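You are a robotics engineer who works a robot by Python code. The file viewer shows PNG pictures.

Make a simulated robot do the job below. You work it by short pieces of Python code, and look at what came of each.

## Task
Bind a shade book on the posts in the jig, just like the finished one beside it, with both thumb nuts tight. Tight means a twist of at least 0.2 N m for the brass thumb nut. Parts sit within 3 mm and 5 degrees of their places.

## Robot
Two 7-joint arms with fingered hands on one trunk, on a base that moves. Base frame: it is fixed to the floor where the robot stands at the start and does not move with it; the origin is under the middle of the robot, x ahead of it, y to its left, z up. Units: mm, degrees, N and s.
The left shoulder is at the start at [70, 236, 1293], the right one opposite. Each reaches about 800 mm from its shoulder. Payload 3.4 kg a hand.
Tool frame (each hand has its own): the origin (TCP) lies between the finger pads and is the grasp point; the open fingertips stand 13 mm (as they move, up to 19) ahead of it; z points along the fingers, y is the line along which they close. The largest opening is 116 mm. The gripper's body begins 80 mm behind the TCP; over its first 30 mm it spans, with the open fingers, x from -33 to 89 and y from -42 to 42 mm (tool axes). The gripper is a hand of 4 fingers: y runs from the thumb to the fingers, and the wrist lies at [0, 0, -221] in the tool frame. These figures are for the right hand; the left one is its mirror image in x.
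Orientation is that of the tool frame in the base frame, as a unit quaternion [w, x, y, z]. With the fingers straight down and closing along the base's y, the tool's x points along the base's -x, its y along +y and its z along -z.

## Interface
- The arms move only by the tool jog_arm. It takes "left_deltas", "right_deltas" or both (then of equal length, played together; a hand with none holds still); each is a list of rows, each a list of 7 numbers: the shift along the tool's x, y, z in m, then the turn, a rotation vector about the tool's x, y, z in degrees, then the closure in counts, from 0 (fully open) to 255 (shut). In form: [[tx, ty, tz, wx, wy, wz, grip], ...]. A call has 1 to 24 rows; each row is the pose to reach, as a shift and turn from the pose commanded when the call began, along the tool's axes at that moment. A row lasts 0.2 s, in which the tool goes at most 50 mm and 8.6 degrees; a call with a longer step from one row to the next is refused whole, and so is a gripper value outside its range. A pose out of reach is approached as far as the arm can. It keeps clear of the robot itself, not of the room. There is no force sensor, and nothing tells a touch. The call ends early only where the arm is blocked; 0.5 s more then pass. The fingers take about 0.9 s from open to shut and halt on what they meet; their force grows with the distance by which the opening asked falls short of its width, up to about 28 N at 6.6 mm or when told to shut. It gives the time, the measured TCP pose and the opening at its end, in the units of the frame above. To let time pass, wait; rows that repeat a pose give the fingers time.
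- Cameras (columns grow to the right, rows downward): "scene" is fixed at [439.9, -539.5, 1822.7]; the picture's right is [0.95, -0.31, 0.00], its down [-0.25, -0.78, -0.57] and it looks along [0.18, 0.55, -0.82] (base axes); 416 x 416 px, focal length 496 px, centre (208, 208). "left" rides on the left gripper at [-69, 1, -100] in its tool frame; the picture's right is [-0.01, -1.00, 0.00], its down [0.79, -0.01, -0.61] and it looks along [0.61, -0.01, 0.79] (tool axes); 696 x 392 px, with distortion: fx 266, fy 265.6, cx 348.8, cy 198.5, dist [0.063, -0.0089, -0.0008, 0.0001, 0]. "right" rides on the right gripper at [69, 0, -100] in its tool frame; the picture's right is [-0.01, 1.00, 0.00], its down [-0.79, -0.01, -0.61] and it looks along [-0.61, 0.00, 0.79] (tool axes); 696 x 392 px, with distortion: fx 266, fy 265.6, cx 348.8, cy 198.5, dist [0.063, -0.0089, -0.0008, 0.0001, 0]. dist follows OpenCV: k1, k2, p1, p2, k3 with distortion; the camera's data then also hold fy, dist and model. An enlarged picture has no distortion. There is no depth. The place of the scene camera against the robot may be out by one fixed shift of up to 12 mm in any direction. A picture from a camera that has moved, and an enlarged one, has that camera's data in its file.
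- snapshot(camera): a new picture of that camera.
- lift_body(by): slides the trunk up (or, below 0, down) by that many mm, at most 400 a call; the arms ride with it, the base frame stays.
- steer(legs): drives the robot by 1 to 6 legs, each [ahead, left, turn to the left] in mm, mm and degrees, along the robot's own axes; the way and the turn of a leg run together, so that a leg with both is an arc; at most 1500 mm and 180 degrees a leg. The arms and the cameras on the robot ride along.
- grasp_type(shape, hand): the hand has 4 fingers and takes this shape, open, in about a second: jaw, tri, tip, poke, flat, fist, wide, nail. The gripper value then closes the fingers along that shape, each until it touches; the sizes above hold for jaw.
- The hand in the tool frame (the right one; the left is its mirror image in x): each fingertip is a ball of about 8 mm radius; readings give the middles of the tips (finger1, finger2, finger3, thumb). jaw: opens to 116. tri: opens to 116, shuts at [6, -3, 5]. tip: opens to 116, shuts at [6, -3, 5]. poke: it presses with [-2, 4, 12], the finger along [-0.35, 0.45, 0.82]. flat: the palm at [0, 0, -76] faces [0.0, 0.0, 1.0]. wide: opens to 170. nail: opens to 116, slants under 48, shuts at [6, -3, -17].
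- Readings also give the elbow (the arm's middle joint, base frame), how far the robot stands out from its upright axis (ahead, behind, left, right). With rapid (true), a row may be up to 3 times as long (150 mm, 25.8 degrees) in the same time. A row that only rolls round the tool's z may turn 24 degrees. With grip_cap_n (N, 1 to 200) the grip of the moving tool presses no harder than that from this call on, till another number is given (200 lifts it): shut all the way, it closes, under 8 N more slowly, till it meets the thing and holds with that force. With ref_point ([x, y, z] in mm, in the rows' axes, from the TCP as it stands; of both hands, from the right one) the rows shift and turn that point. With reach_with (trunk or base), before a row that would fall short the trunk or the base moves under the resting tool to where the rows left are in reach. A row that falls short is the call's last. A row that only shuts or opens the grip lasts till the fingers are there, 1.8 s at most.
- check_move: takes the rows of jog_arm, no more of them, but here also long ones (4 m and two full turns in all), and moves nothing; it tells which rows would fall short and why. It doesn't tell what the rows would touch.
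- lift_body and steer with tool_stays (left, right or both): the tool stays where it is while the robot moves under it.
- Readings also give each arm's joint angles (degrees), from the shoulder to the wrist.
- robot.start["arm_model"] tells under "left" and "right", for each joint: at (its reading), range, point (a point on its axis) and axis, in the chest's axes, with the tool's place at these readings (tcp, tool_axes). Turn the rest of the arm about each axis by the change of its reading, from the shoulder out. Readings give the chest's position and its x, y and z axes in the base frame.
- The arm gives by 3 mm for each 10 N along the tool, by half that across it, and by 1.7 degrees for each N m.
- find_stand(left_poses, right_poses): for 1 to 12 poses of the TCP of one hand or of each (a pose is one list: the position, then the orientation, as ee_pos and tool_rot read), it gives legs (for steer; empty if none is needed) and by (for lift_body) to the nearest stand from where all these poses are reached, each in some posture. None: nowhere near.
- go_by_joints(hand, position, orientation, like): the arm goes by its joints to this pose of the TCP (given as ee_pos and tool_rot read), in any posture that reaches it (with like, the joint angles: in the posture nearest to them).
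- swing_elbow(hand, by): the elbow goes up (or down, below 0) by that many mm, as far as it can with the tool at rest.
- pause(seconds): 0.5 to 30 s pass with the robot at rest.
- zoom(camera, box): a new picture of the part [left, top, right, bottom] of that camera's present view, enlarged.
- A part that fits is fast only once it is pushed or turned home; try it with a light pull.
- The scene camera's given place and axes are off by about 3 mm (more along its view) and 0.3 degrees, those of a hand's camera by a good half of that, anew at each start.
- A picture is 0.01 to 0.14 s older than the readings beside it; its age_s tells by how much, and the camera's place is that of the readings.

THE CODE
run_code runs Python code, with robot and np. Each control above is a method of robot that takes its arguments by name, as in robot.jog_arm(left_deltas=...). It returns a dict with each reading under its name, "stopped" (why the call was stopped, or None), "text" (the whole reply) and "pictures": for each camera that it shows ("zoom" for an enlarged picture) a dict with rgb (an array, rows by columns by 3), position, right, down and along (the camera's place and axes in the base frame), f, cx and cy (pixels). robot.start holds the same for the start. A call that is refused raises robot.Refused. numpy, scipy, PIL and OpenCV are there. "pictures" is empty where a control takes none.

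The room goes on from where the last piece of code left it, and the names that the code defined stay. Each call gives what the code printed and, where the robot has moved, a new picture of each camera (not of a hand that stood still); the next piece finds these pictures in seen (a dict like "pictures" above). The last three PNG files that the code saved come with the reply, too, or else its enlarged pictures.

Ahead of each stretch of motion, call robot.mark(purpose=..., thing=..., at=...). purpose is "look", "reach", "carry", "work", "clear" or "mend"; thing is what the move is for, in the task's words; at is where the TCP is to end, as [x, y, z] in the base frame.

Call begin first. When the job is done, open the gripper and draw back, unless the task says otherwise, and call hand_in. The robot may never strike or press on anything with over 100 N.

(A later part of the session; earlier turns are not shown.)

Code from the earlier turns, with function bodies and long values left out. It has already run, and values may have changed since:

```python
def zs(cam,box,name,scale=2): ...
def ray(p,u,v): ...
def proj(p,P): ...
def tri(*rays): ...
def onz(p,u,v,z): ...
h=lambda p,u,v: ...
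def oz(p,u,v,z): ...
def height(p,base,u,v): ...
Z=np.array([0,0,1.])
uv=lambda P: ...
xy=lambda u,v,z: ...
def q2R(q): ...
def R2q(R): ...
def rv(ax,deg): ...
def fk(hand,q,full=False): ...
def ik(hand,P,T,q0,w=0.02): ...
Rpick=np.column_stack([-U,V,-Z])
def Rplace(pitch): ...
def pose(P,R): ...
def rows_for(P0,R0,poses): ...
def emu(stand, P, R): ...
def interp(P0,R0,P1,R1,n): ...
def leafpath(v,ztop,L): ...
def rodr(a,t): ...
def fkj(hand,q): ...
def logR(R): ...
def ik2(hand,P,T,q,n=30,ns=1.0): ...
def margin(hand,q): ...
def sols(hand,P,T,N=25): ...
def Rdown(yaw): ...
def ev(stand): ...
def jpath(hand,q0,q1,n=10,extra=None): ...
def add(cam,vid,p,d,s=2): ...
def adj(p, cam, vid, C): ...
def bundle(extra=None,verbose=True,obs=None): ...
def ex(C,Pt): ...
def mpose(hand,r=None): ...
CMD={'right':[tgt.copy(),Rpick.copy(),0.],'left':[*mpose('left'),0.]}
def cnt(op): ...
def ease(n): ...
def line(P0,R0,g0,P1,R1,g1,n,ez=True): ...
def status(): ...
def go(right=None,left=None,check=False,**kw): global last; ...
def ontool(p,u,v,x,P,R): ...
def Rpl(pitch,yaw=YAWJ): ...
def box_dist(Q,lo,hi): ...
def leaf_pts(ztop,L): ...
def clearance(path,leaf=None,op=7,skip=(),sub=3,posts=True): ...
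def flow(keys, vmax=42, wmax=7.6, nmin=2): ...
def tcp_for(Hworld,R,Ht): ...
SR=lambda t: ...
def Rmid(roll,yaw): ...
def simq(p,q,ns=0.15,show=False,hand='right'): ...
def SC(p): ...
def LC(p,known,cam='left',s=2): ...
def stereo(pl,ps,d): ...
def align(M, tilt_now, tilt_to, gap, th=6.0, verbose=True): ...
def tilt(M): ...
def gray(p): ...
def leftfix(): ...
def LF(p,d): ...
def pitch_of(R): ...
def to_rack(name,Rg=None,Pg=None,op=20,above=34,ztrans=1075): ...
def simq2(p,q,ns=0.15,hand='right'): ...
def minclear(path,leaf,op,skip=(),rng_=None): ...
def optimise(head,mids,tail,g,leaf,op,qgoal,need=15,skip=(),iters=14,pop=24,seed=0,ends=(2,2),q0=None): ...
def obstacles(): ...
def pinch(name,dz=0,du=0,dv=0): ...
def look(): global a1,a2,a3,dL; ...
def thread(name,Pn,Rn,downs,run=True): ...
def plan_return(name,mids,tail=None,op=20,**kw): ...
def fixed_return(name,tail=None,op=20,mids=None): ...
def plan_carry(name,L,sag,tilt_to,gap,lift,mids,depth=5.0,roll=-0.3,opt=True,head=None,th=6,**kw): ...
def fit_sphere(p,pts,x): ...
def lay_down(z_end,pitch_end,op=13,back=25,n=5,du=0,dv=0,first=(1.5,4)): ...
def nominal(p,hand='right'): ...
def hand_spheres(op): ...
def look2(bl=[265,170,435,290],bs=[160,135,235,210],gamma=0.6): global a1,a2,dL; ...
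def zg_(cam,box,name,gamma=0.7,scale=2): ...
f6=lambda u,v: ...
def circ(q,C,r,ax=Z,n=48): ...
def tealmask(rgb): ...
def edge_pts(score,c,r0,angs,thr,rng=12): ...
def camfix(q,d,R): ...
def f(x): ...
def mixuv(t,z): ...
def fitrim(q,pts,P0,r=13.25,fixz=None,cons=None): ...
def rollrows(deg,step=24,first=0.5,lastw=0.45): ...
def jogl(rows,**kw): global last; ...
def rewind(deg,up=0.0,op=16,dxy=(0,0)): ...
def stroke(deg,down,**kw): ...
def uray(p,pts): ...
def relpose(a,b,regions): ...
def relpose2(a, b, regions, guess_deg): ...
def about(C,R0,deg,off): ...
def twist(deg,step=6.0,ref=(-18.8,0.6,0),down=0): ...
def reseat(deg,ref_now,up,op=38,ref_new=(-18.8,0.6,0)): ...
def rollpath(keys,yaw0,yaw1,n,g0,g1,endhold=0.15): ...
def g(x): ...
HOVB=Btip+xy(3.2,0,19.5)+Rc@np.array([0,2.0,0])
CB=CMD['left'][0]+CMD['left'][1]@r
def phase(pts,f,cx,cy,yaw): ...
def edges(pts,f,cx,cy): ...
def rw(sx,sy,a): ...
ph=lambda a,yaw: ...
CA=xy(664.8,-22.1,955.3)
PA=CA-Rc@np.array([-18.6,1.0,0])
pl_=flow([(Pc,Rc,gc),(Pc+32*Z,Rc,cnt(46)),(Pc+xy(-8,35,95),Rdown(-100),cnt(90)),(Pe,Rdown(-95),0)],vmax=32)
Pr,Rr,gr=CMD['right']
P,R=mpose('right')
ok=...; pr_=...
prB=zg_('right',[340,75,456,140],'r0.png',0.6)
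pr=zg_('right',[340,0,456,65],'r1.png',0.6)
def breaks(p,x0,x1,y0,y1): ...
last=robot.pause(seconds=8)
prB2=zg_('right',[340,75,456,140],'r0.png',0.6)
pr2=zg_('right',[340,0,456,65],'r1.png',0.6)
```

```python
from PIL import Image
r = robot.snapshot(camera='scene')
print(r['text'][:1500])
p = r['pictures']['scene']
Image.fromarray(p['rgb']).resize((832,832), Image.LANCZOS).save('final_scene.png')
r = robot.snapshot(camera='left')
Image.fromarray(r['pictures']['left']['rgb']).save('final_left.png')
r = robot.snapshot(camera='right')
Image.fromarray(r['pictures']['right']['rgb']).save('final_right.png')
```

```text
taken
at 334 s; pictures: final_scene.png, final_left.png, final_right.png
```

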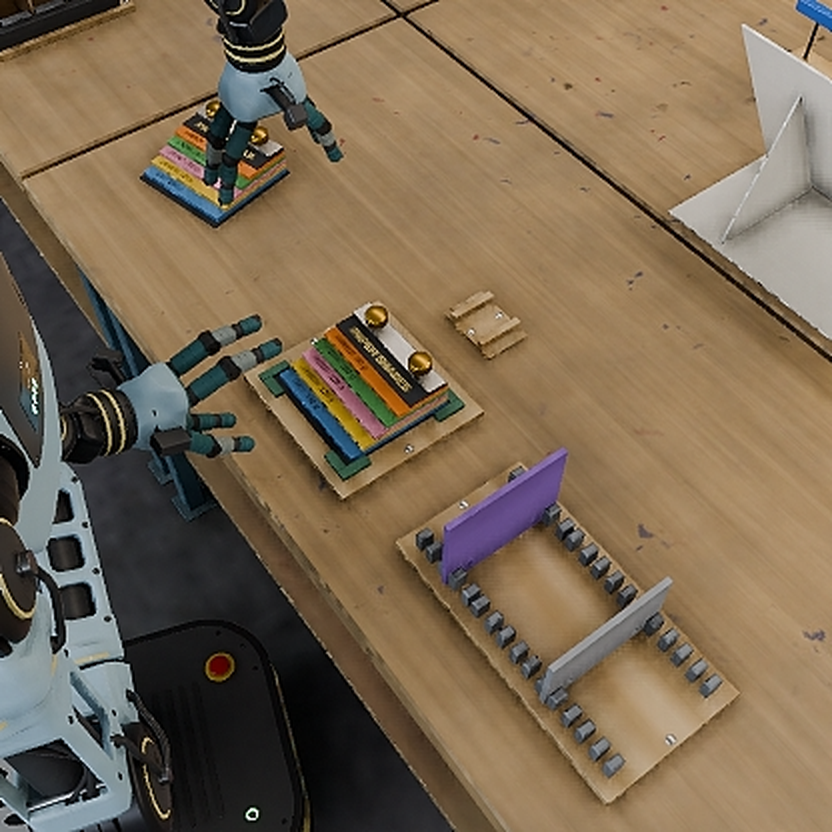

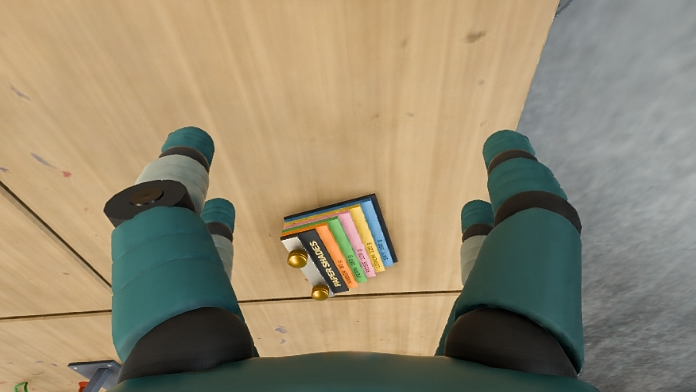

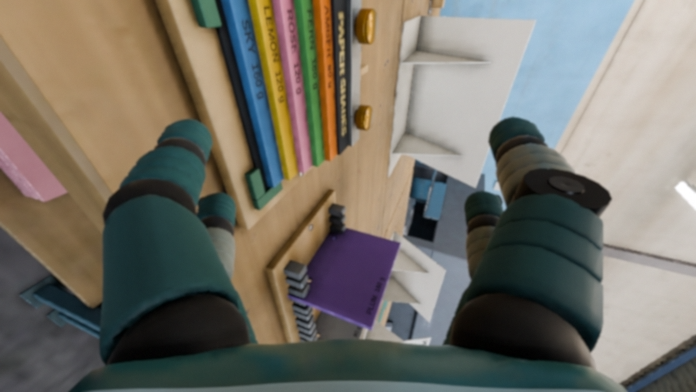

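```python
import inspect, dis
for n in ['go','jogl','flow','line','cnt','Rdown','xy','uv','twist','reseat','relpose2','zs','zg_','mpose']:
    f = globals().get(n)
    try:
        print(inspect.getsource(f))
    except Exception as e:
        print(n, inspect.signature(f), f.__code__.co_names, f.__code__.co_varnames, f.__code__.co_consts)
print(CMD)
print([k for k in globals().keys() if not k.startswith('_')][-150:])
r = robot.zoom(camera='right', box=[180,0,420,220])
Image.fromarray(r['pictures']['zoom']['rgb']).save('z1.png')
r = robot.zoom(camera='scene', box=[115,140,250,255])
Image.fromarray(r['pictures']['zoom']['rgb']).save('z2.png')
r = robot.zoom(camera='right', box=[0,80,160,260])
Image.fromarray(r['pictures']['zoom']['rgb']).save('z3.png')
```

```text
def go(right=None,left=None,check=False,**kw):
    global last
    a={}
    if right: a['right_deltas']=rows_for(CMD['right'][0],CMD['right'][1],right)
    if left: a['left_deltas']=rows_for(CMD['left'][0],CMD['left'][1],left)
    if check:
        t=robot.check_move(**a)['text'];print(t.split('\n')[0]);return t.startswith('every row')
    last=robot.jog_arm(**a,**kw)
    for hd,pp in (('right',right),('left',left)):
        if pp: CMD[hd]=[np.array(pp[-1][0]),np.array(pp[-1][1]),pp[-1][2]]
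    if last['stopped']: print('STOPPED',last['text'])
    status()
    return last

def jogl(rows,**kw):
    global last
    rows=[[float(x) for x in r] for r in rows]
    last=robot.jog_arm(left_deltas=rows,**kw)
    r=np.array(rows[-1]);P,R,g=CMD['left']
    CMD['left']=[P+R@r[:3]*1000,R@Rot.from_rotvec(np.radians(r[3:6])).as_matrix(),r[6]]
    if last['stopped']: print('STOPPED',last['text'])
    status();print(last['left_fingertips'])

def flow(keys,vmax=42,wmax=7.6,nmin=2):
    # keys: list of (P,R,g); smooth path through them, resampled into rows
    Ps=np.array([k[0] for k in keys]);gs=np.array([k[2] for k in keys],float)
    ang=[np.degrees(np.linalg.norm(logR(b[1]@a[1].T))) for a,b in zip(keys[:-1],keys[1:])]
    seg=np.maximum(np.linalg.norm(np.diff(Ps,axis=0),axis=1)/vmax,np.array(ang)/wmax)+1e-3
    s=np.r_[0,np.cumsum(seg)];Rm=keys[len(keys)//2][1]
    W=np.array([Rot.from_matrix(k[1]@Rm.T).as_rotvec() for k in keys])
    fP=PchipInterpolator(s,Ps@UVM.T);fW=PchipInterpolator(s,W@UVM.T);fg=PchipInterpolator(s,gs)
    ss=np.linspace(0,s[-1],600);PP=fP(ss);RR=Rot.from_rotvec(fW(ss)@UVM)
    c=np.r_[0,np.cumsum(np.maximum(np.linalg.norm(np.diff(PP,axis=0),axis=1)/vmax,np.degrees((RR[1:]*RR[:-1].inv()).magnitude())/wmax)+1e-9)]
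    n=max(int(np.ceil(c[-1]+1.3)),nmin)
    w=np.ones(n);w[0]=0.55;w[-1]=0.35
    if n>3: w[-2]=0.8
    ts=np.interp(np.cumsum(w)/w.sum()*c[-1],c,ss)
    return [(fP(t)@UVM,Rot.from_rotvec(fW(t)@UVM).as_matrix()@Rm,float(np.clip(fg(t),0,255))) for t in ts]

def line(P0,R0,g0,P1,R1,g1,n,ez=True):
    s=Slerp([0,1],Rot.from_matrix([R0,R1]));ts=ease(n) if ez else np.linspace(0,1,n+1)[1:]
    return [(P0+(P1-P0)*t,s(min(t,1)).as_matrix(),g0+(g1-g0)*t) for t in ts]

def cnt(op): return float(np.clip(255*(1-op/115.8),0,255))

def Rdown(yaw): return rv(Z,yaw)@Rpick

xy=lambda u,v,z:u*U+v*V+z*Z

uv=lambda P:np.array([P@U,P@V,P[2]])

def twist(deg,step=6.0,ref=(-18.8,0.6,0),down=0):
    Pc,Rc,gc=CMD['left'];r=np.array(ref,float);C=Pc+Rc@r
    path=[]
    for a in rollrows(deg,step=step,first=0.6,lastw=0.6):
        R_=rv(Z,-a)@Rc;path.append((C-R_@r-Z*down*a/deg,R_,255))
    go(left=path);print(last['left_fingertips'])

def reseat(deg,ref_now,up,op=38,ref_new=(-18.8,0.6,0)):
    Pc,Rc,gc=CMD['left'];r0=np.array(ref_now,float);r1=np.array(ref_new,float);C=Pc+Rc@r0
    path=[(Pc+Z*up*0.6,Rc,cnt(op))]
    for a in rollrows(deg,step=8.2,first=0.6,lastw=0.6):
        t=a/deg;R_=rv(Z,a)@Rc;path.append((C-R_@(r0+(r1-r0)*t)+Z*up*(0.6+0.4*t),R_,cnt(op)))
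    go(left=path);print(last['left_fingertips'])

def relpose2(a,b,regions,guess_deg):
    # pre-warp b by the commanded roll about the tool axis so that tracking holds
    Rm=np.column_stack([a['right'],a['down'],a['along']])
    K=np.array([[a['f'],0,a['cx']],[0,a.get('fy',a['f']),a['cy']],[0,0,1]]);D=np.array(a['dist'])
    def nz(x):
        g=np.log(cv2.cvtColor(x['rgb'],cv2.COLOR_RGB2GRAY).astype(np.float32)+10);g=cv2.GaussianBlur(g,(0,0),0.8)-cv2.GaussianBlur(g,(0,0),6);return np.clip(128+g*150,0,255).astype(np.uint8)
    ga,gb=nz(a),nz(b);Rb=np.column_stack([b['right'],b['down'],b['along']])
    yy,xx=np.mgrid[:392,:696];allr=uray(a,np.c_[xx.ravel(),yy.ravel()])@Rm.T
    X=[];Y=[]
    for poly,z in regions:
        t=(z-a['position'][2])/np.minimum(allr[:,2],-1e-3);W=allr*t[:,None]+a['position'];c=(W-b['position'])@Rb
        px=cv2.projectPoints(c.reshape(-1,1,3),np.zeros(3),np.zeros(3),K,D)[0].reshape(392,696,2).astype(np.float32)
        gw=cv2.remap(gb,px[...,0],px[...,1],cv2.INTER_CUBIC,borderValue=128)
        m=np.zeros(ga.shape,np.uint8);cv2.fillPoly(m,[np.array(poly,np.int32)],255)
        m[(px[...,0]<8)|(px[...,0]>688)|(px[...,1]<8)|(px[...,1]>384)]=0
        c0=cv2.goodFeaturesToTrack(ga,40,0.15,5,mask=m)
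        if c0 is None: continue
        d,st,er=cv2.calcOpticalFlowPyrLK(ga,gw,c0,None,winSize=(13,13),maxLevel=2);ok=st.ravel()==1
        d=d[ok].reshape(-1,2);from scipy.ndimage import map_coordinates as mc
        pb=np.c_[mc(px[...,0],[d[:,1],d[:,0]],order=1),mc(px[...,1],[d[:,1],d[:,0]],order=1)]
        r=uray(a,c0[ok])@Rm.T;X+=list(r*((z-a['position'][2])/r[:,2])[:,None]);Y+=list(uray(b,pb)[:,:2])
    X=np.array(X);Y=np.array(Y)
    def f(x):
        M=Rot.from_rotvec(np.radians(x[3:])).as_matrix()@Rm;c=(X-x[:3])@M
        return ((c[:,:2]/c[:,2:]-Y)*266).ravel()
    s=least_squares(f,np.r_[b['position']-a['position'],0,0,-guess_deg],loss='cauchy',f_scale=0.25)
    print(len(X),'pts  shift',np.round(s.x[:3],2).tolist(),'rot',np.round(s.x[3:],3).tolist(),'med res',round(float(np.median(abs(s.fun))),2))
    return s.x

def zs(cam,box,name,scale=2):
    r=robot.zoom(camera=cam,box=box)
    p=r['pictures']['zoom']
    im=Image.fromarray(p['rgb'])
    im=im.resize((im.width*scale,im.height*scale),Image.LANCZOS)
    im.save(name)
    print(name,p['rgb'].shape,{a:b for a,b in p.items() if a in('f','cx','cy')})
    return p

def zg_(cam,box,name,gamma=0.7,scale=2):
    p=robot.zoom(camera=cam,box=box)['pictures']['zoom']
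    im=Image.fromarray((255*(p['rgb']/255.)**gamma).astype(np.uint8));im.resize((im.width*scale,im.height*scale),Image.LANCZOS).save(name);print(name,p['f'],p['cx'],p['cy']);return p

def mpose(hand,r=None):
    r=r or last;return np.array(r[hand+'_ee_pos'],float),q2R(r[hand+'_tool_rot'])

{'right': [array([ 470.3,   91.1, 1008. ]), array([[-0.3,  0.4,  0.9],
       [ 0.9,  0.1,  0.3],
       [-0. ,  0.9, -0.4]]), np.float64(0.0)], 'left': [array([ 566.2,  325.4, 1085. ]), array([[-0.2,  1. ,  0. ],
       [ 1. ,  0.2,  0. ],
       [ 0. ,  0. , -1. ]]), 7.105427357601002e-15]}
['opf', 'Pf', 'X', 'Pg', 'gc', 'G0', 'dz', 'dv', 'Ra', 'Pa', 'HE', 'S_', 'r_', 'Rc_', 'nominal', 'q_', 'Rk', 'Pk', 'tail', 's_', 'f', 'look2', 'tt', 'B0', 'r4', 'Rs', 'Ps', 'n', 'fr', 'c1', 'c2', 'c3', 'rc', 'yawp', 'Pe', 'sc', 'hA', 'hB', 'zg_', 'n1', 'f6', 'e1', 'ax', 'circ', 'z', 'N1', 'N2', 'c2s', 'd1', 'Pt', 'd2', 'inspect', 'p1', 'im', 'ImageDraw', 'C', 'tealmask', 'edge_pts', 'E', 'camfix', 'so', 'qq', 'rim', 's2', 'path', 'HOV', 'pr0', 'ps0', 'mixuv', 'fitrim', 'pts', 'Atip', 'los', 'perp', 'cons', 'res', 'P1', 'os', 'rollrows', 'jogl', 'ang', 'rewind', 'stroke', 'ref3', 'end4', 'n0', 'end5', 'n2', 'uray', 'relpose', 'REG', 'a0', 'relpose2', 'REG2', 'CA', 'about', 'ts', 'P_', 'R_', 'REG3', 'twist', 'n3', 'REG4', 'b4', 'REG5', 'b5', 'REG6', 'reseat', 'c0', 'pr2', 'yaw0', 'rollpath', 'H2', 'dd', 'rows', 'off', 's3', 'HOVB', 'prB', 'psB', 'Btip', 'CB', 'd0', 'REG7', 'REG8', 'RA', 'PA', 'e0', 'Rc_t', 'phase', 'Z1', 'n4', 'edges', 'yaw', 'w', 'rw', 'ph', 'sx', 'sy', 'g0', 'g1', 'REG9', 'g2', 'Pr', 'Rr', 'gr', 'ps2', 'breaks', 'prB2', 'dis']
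at 334 s; pictures: z1.png, z2.png, z3.png
```

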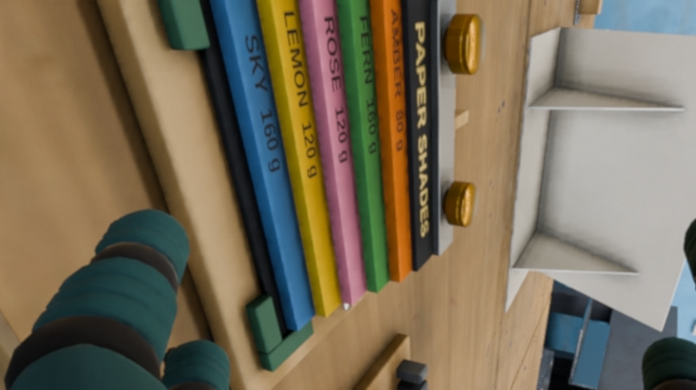

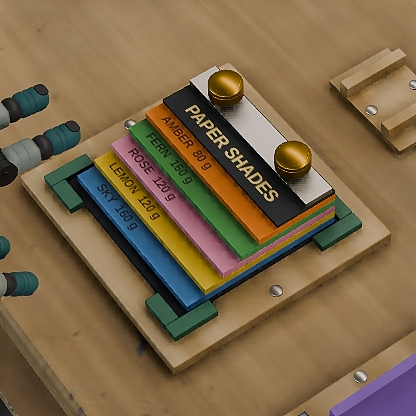

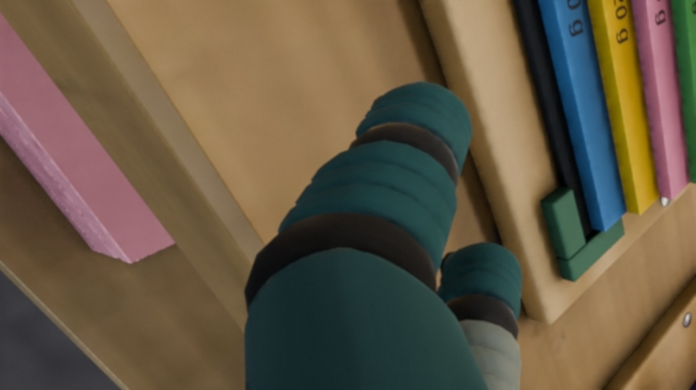

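```python
np.set_printoptions(precision=2,suppress=True)
Rcam=np.array([[-0.01,-1,0],[0.79,-0.01,-0.61],[0.61,-0.01,0.79]]).T
from scipy.spatial.transform import Rotation as Rot
Uu,S_s,Vt=np.linalg.svd(Rcam);Rcam=Uu@Vt
for k,v in list(globals().items()):
    if isinstance(v,dict) and 'rgb' in v and 'dist' in v and k in('a0','b4','b5','c0','d0','d1','d2','e0','e1','g0','g1','g2','n0','n1','n2','n3','n4'):
        Rm=np.column_stack([v['right'],v['down'],v['along']]);Rt=Rm@Rcam.T
        T=np.array(v['position'])-Rt@np.array([-69,1,-100])
        yawv=np.degrees(Rot.from_matrix(Rt@Rpick.T).as_rotvec())
        print(k,'TCP uv',uv(T),'yaw',yawv,'centre',uv(T+Rt@np.array([-18.6,1,0])))
for k in ['REG6','REG7','REG8','REG9']: print(k,globals()[k])
print('CA',uv(CA),'CB',uv(CB),'HOVB',HOVB, 'PA',uv(PA))
print(last['text'])
```

```text
e1 TCP uv [658.91 -12.24 957.02] yaw [ -0.12  -0.75 -91.25] centre [659.51 -30.86 957.23]
d1 TCP uv [672.38 -90.45 953.51] yaw [  -0.49   -0.53 -128.13] centre [ 661.68 -105.7   953.7 ]
a0 TCP uv [663.17 -21.97 956.69] yaw [ -0.24  -0.41 -89.15] centre [664.44 -40.55 956.83]
b4 TCP uv [671.58  -5.35 952.44] yaw [  -0.2    -0.31 -121.85] centre [662.62 -21.68 952.53]
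b5 TCP uv [679.68  -9.27 952.6 ] yaw [  -0.17   -0.33 -141.98] centre [665.64 -21.51 952.68]
c0 TCP uv [668.16  -5.05 952.38] yaw [  -0.04   -0.36 -110.33] centre [662.64 -22.84 952.47]
d0 TCP uv [673.67 -89.22 952.38] yaw [  -0.38   -0.38 -127.58] centre [ 663.12 -104.57  952.52]
e0 TCP uv [657.51  -4.14 953.83] yaw [  0.01  -0.35 -75.15] centre [663.24 -21.87 953.93]
g0 TCP uv [663.28  -3.73 951.3 ] yaw [ -0.17  -0.45 -98.11] centre [661.64 -22.29 951.44]
g1 TCP uv [664.68  -2.62 952.63] yaw [  -0.07   -0.61 -104.87] centre [660.88 -20.86 952.79]
g2 TCP uv [665.76  -4.37 951.02] yaw [  -0.25   -0.5  -105.19] centre [661.85 -22.58 951.18]
REG6 [([(330, 5), (375, 5), (425, 120), (390, 130)], 936.6), ([(0, 240), (110, 240), (100, 380), (0, 380)], 882.5), ([(40, 100), (110, 50), (210, 150), (130, 180)], 896), ([(400, 10), (600, 10), (540, 80), (450, 125)], 920), ([(560, 130), (690, 100), (690, 330), (570, 330)], 882.5)]
REG7 [([(345, 55), (380, 60), (545, 165), (525, 190), (480, 160), (350, 95)], 936.6), ([(0, 240), (110, 240), (100, 380), (0, 380)], 882.5), ([(5, 5), (85, 5), (80, 35), (5, 25)], 896), ([(450, 10), (660, 10), (680, 70), (600, 130), (470, 110)], 920), ([(630, 290), (690, 280), (690, 380), (660, 380)], 905)]
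REG8 [([(375, 65), (400, 65), (450, 150), (440, 170), (390, 120)], 936.6), ([(0, 240), (110, 240), (100, 380), (0, 380)], 882.5), ([(240, 30), (300, 10), (310, 110), (270, 100)], 898), ([(440, 10), (640, 10), (640, 160), (560, 200), (480, 170)], 920), ([(580, 330), (640, 340), (640, 385), (590, 385)], 905)]
REG9 [([(388, 5), (425, 5), (420, 130), (388, 130)], 936.6), ([(0, 240), (110, 240), (100, 380), (0, 380)], 882.5), ([(20, 10), (160, 10), (185, 125), (50, 120)], 896), ([(445, 20), (600, 20), (530, 140), (440, 150)], 920), ([(520, 90), (600, 90), (570, 160), (510, 160)], 898), ([(320, 345), (410, 335), (420, 352), (330, 355)], 890)]
CA [664.8 -22.1 955.3] CB [ 665.5  -104.64  958.8 ] HOVB [664.18 107.76 971.6 ] PA [666.4   -3.54 955.3 ]
t: 334.5
left_ee_pos: [564.2, 324.0, 1083.6]
left_tool_rot: [0.0, 0.622, 0.783, 0.0]
left_opening: 116.0
left_shape: tri
left_fingertips: [[-18.6, 66.0, 4.7], [19.2, 66.3, 5.5], [18.6, -67.2, 4.5], [-18.9, -65.2, 4.5]]
left_joint angles: [101.0, 81.7, -99.3, 126.6, -87.9, 90.3, -122.0]
left_elbow: [327.4, 514.9, 1302.3]
right_ee_pos: [471.1, 91.7, 1007.7]
right_tool_rot: [0.325, 0.486, 0.674, 0.452]
right_opening: 115.8
right_shape: jaw
right_fingertips: [[18.9, 66.4, 3.5], [-19.2, 66.0, 5.7], [-19.6, -65.9, 5.4], [19.0, -66.4, 5.1]]
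right_joint angles: [4.4, 16.5, -89.8, 124.6, -58.6, -81.6, 66.7]
right_elbow: [278.5, -272.6, 1024.2]
trunk travel left (down, up): [-800.0, 140.0]
robot x, y, heading: [192.3, 12.1, -0.0]
stands out: [454.0, 263.0, 570.0, 343.0]
chest position: [190.2, 16.2, 1295.4]
chest axes: [[1.0, -0.0023, -0.0012], [0.0023, 1.0, -0.0013], [0.0012, 0.0013, 1.0]]
at 334 s; pictures: none, as the robot has not moved
```

```python
CBn=xy(664.8,-104.7,955.3)
RB=Rdown(-120);PB=CBn-RB@np.array([-18.6,1.0,0])
robot.mark(purpose='mend',thing='right thumb nut',at=[float(x) for x in PB])
P0,R0,g0_=CMD['left']
keys=[(P0,R0,g0_),(xy(668,-60,1022),Rdown(-116),cnt(55)),(PB+Z*32,RB,cnt(42)),(PB,RB,cnt(42))]
path=flow(keys,vmax=36)
# slow the last part
path=path[:-1]
Pl=path[-1][0]
path+=[(PB+(Pl-PB)*0.35,RB,cnt(42)),(PB,RB,cnt(42))]
for p_ in path: print(uv(p_[0]),round(p_[2]))
if go(left=path,check=True):
    go(left=path)
    print(last['left_fingertips'])
    zB=zg_('left',[268,100,448,201],'zB.png')
```

```text
[ 642.34  112.23 1084.51] 10
[ 646.68   80.11 1081.01] 30
[ 651.1    48.56 1074.11] 50
[ 655.56   17.92 1063.92] 71
[ 660.06  -11.56 1050.75] 93
[ 664.59  -39.77 1035.03] 116
[ 669.18  -66.65 1017.17] 140
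[673.06 -87.19 992.7 ] 162
[673.23 -88.09 966.71] 163
[673.23 -88.09 959.3 ] 163
[673.23 -88.09 955.3 ] 163
every row is in reach
right uv [ 475.87  -62.29 1007.7 ] err [ 0.87 -0.29 -0.3 ] rot err [0.07, 0.36, 0.26] open 115.8 q [4.3, 16.5, -89.9, 124.3, -58.8, -81.6, 67.0]
left uv [672.51 -88.61 954.9 ] err [-0.72 -0.52 -0.4 ] rot err [0.11, 0.04, -0.26] open 43.0 q [85.5, 31.8, -105.1, 93.0, -95.1, 72.7, -129.2]
t 337.1 stopped None chest [191.8, 15.7, 1295.4]
[[-19.4, 28.6, 3.9], [18.8, 29.3, 4.9], [18.9, -29.5, 4.6], [-18.9, -28.9, 3.9]]
zB.png 1033.1 312.9 379.6
at 337 s; pictures: scene, left, zB.png
```

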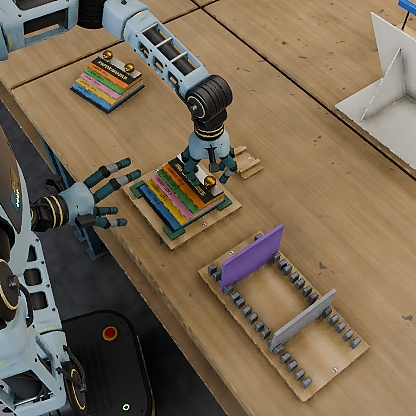

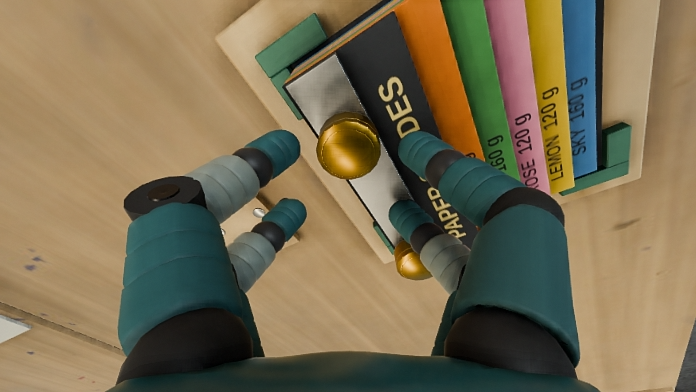

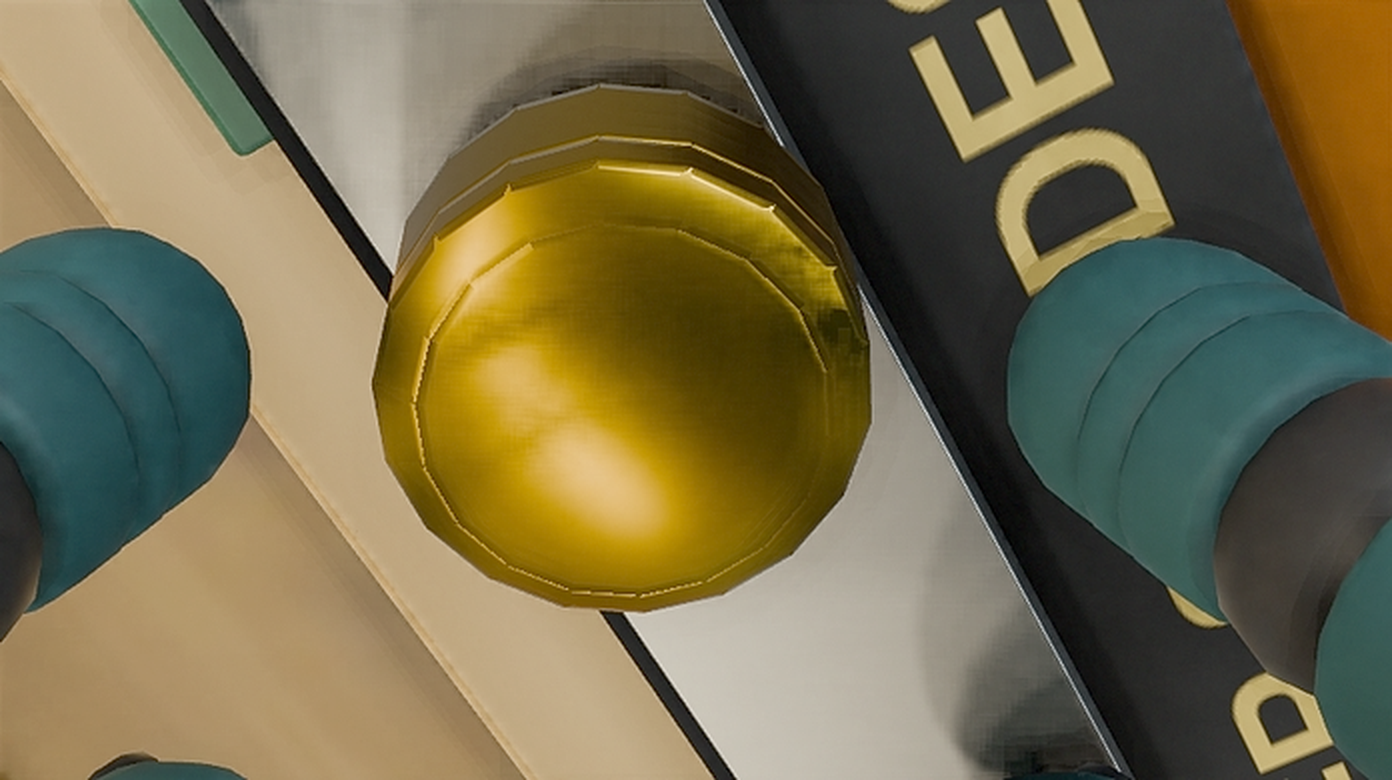

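```python
robot.mark(purpose='mend',thing='right thumb nut',at=[float(x) for x in CMD['left'][0]+CMD['left'][1]@np.array([0,-1.0,1.7])])
jogl([[0,-0.001,0.0008,0,0,0,190],[0,-0.001,0.0017,0,0,0,255]]+[[0,-0.001,0.0017,0,0,0,255]]*5)
h0=robot.snapshot(camera='left')['pictures']['left']
zB0=zg_('left',[268,100,448,201],'zB0.png')
```

```text
right uv [ 475.87  -62.29 1007.7 ] err [ 0.87 -0.29 -0.3 ] rot err [0.07, 0.36, 0.26] open 115.8 q [4.3, 16.5, -89.9, 124.3, -58.8, -81.5, 67.0]
left uv [671.78 -86.68 954.6 ] err [-0.58  0.91  1.  ] rot err [0.04, -0.11, -0.26] open 14.4 q [85.4, 32.1, -105.2, 93.2, -95.3, 72.6, -129.1]
t 339.9 stopped None chest [191.7, 15.7, 1295.4]
[[-18.2, 21.8, 4.9], [18.9, 6.3, 5.0], [19.6, -8.1, 5.5], [-18.7, -20.2, 5.0]]
zB0.png 1033.1 312.9 379.6
at 340 s; pictures: scene, left, zB0.png
```

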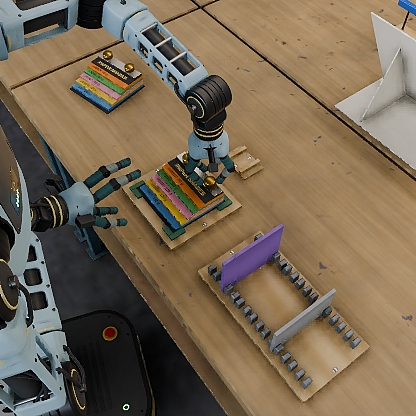

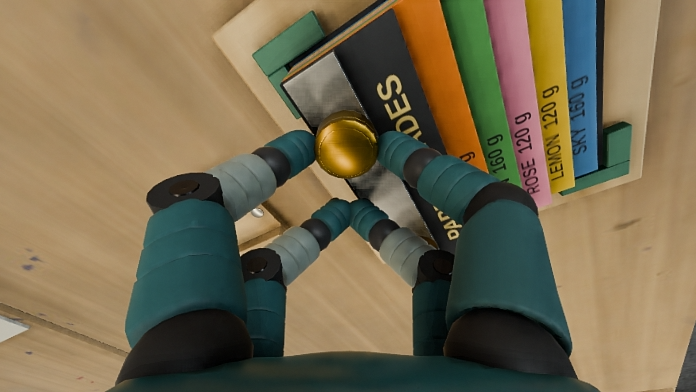

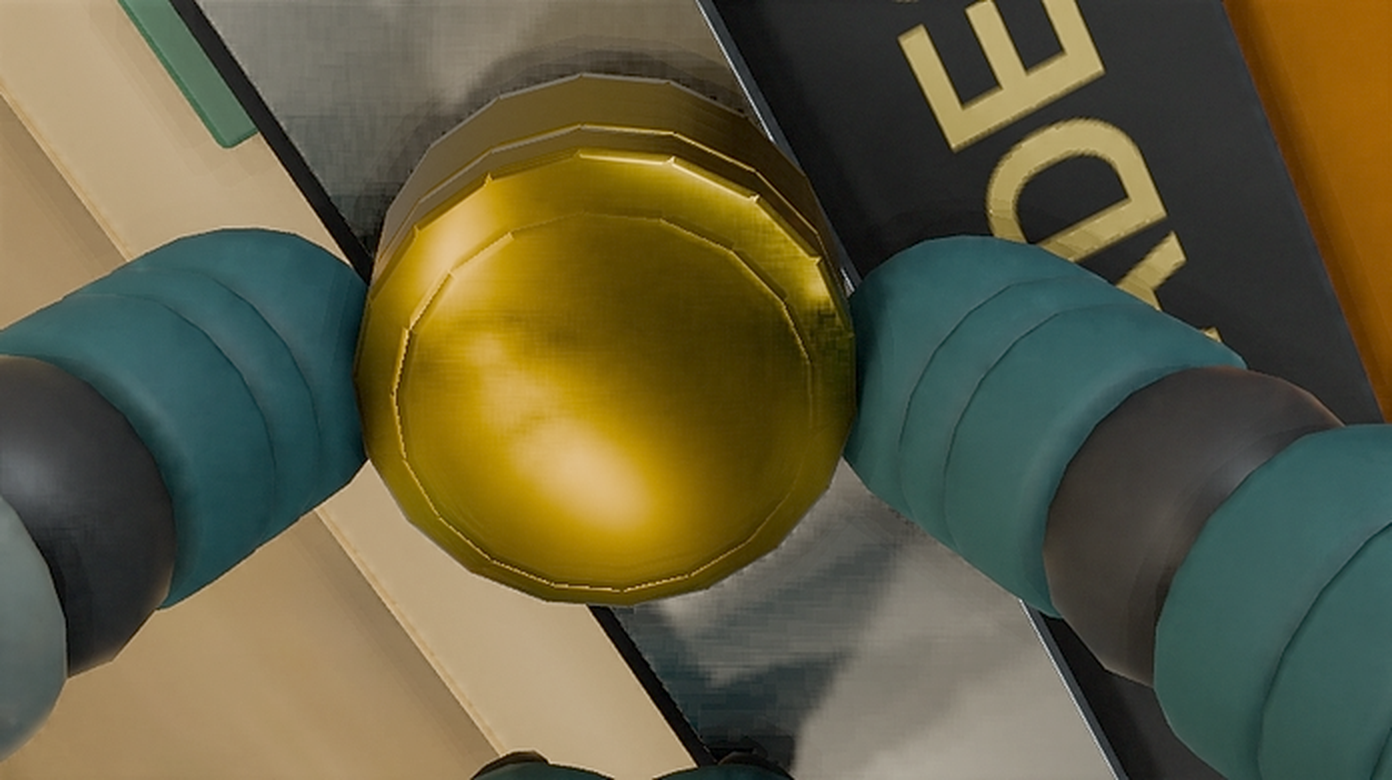

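```python
robot.mark(purpose='work',thing='right thumb nut',at=[float(x) for x in CMD['left'][0]])
twist(7,step=3.2,ref=(-18.7,0.8,0),down=0.3)
h1=robot.snapshot(camera='left')['pictures']['left']
zB1=zg_('left',[268,100,448,201],'zB1.png')
REG10=[([(345, 55), (372, 55), (400, 80), (410, 125), (385, 125)], 936.6), ([(0, 240), (110, 240), (100, 380), (0, 380)], 882.5), ([(245, 30), (320, 8), (325, 35), (280, 65), (290,110),(270,100)], 898), ([(450, 10), (600, 10), (595, 160), (540, 170), (470, 140)], 920), ([(590, 120), (640, 120), (635, 180), (570, 190)], 898),([(0,20),(180,20),(200,120),(0,200)],882.5)]
x=relpose2(h0,h1,REG10,7)
```

```text
right uv [ 476.69  -62.99 1007.7 ] err [ 1.69 -0.99 -0.3 ] rot err [0.07, 0.36, 0.26] open 115.8 q [4.3, 16.5, -89.9, 124.4, -58.9, -81.6, 67.0]
left uv [675.26 -86.68 952.1 ] err [ 0.94  2.09 -1.2 ] rot err [-0.04, -0.25, 0.37] open 11.1 q [85.4, 31.9, -105.3, 92.9, -95.4, 72.5, -135.7]
t 341.1 stopped None chest [192.8, 15.5, 1295.4]
[[-18.3, 15.1, 4.0], [18.8, 1.7, 4.1], [18.7, -4.0, 3.8], [-17.2, -13.2, 2.1]]
zB1.png 1033.1 312.9 379.6
Traceback (most recent call last):
  File "code185", line 7, in <module>
    x=relpose2(h0,h1,REG10,7)
  File "code128", line 21, in relpose2
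    r=uray(a,c0[ok])@Rm.T;X+=list(r*((z-a['position'][2])/r[:,2])[:,None]);Y+=list(uray(b,pb)[:,:2])
      ~~~~^^^^^^^^^^
  File "code126", line 3, in uray
    n=cv2.undistortPoints(np.array(pts,np.float64).reshape(-1,1,2),K,np.array(p['dist'])).reshape(-1,2)
      ~~~~~~~~~~~~~~~~~~~^^^^^^^^^^^^^^^^^^^^^^^^^^^^^^^^^^^^^^^^^^^^^^^^^^^^^^^^^^^^^^^^
cv2.error: OpenCV(4.12.0) /io/opencv/modules/calib3d/src/undistort.dispatch.cpp:347: error: (-215:Assertion failed) CV_IS_MAT(_src) && CV_IS_MAT(_dst) && (_src->rows == 1 || _src->cols == 1) && (_dst->rows == 1 || _dst->cols == 1) && _src->cols + _src->rows - 1 == _dst->rows + _dst->cols - 1 && (CV_MAT_TYPE(_src->type) == CV_32FC2 || CV_MAT_TYPE(_src->type) == CV_64FC2) && (CV_MAT_TYPE(_dst->type) == CV_32FC2 || CV_MAT_TYPE(_dst->type) == CV_64FC2) in function 'cvUndistortPointsInternal'
at 341 s; pictures: scene, left, zB1.png
```

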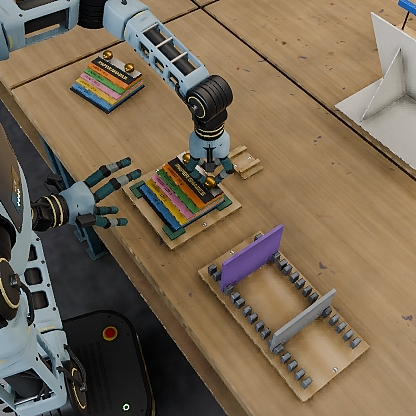

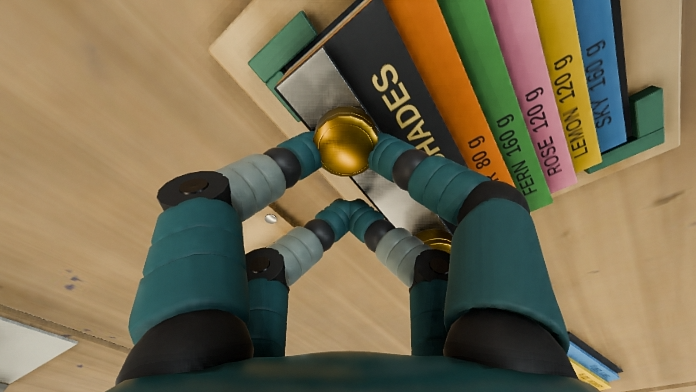

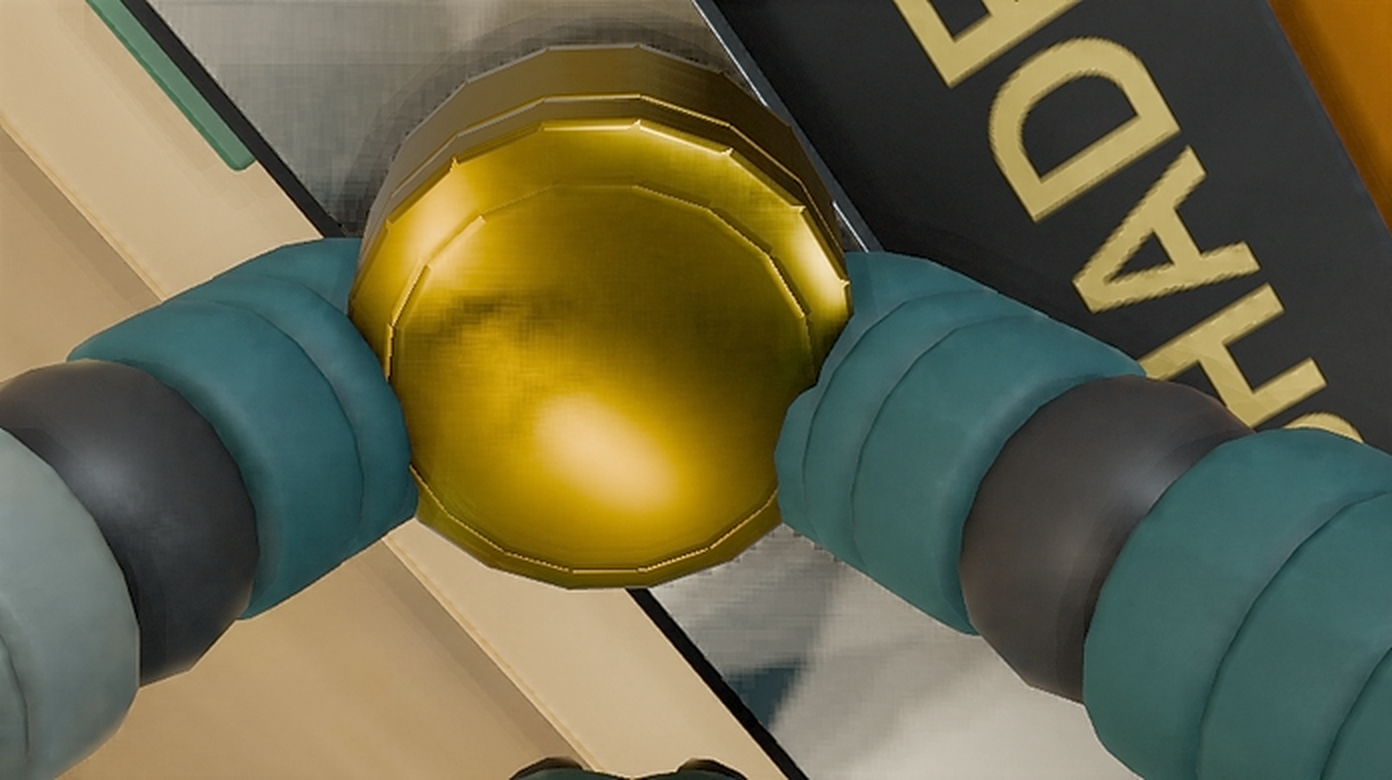

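```python
zr=zg_('right',[300,60,430,170],'zr.png')
zsn=zg_('scene',[170,140,245,215],'zs.png')
zr2=zg_('right',[170,0,430,220],'zr2.png')
for reg in REG10:
    try: relpose2(h0,h1,[reg,REG10[3]],7)
    except Exception as e: print('fail',reg)
```

```text
zr.png 959.0 290.3 491.6
zs.png 2752.2 210.8 377.2
zr2.png 484.5 433.1 350.2
50 pts  shift [-6.21, 2.73, -1.12] rot [0.408, -0.698, -6.261] med res 0.09
55 pts  shift [-5.12, 3.49, -2.15] rot [0.103, -0.067, -6.35] med res 0.15
44 pts  shift [-6.94, 2.41, -1.8] rot [0.637, -0.795, -6.353] med res 0.07
80 pts  shift [-7.17, 2.5, -1.16] rot [0.559, -0.986, -6.326] med res 0.07
47 pts  shift [-5.09, 2.9, -2.55] rot [0.511, -0.132, -6.128] med res 0.09
fail ([(0, 20), (180, 20), (200, 120), (0, 200)], 882.5)
at 341 s; pictures: zr.png, zs.png, zr2.png
```

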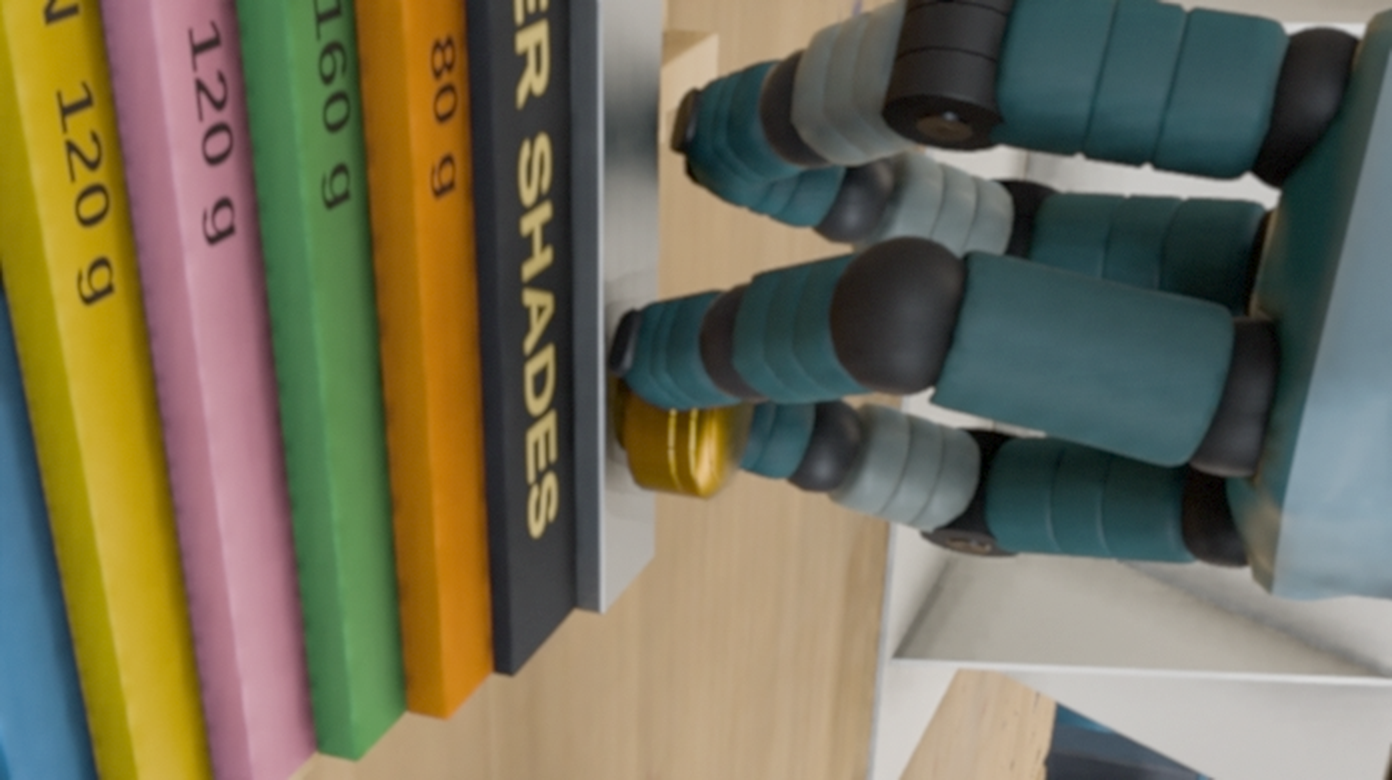

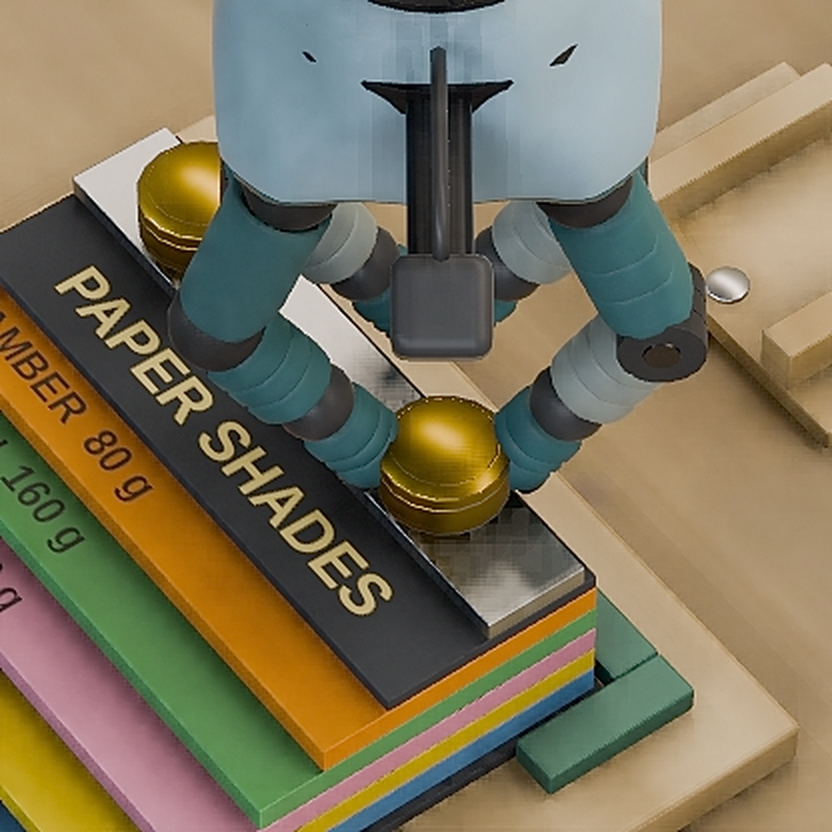

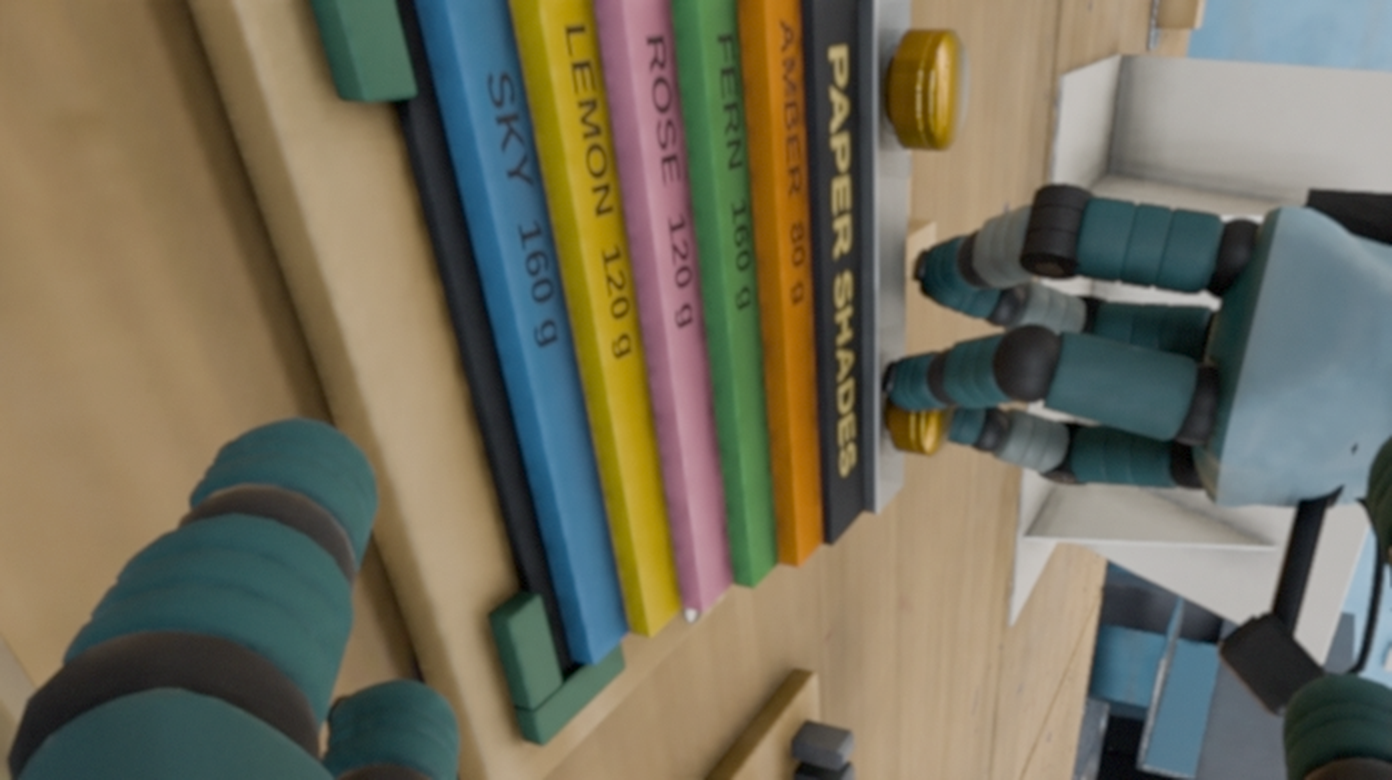

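```python
robot.mark(purpose='clear',thing='right thumb nut',at=[float(x) for x in CMD['left'][0]])
jogl([[0,0,0,0,0,0,cnt(22)],[0,0,0,0,0,0,cnt(42)],[0,0,0,0,0,0,cnt(42)]])
h2=robot.snapshot(camera='left')['pictures']['left']
zB2=zg_('left',[268,100,448,201],'zB2.png')
REG11=[([(345, 55), (372, 55), (400, 70), (425, 125), (385, 120)], 936.6), ([(0, 240), (110, 240), (100, 380), (0, 380)], 882.5), ([(240, 35), (315, 8), (320, 35), (275, 70), (295,120),(270,110)], 898), ([(450, 10), (620, 10), (620, 140), (560, 175), (480, 150)], 920), ([(625, 85), (680, 80), (680, 155), (590, 185)], 898)]
try: x=relpose2(h1,h2,REG11,0)
except Exception as e: print('fail',e)
try: x=relpose2(h0,h2,REG10[:5],7)
except Exception as e: print('fail',e)
try: x=relpose2(h0,h1,REG10[:5],7)
except Exception as e: print('fail',e)
```

```text
right uv [ 476.09  -62.89 1008.  ] err [ 1.09 -0.89  0.  ] rot err [0.07, 0.36, 0.26] open 115.8 q [4.3, 16.5, -89.9, 124.3, -58.8, -81.6, 67.0]
left uv [672.92 -88.01 953.5 ] err [-1.4   0.76  0.2 ] rot err [0.03, -0.11, 0.05] open 41.6 q [85.4, 31.8, -105.2, 92.8, -95.1, 72.5, -136.2]
t 342.8 stopped None chest [191.2, 16.2, 1296.8]
[[-19.1, 29.0, 4.4], [18.8, 29.1, 5.3], [19.5, -28.9, 4.2], [-18.1, -29.4, 4.5]]
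zB2.png 1033.1 312.9 379.6
80 pts  shift [-1.84, -1.61, 0.92] rot [0.026, 0.138, -0.417] med res 0.09
76 pts  shift [-6.88, 2.26, -0.81] rot [-0.065, 0.021, -6.764] med res 0.11
76 pts  shift [-4.98, 3.63, -1.89] rot [0.026, -0.063, -6.326] med res 0.15
at 343 s; pictures: scene, left, zB2.png
```

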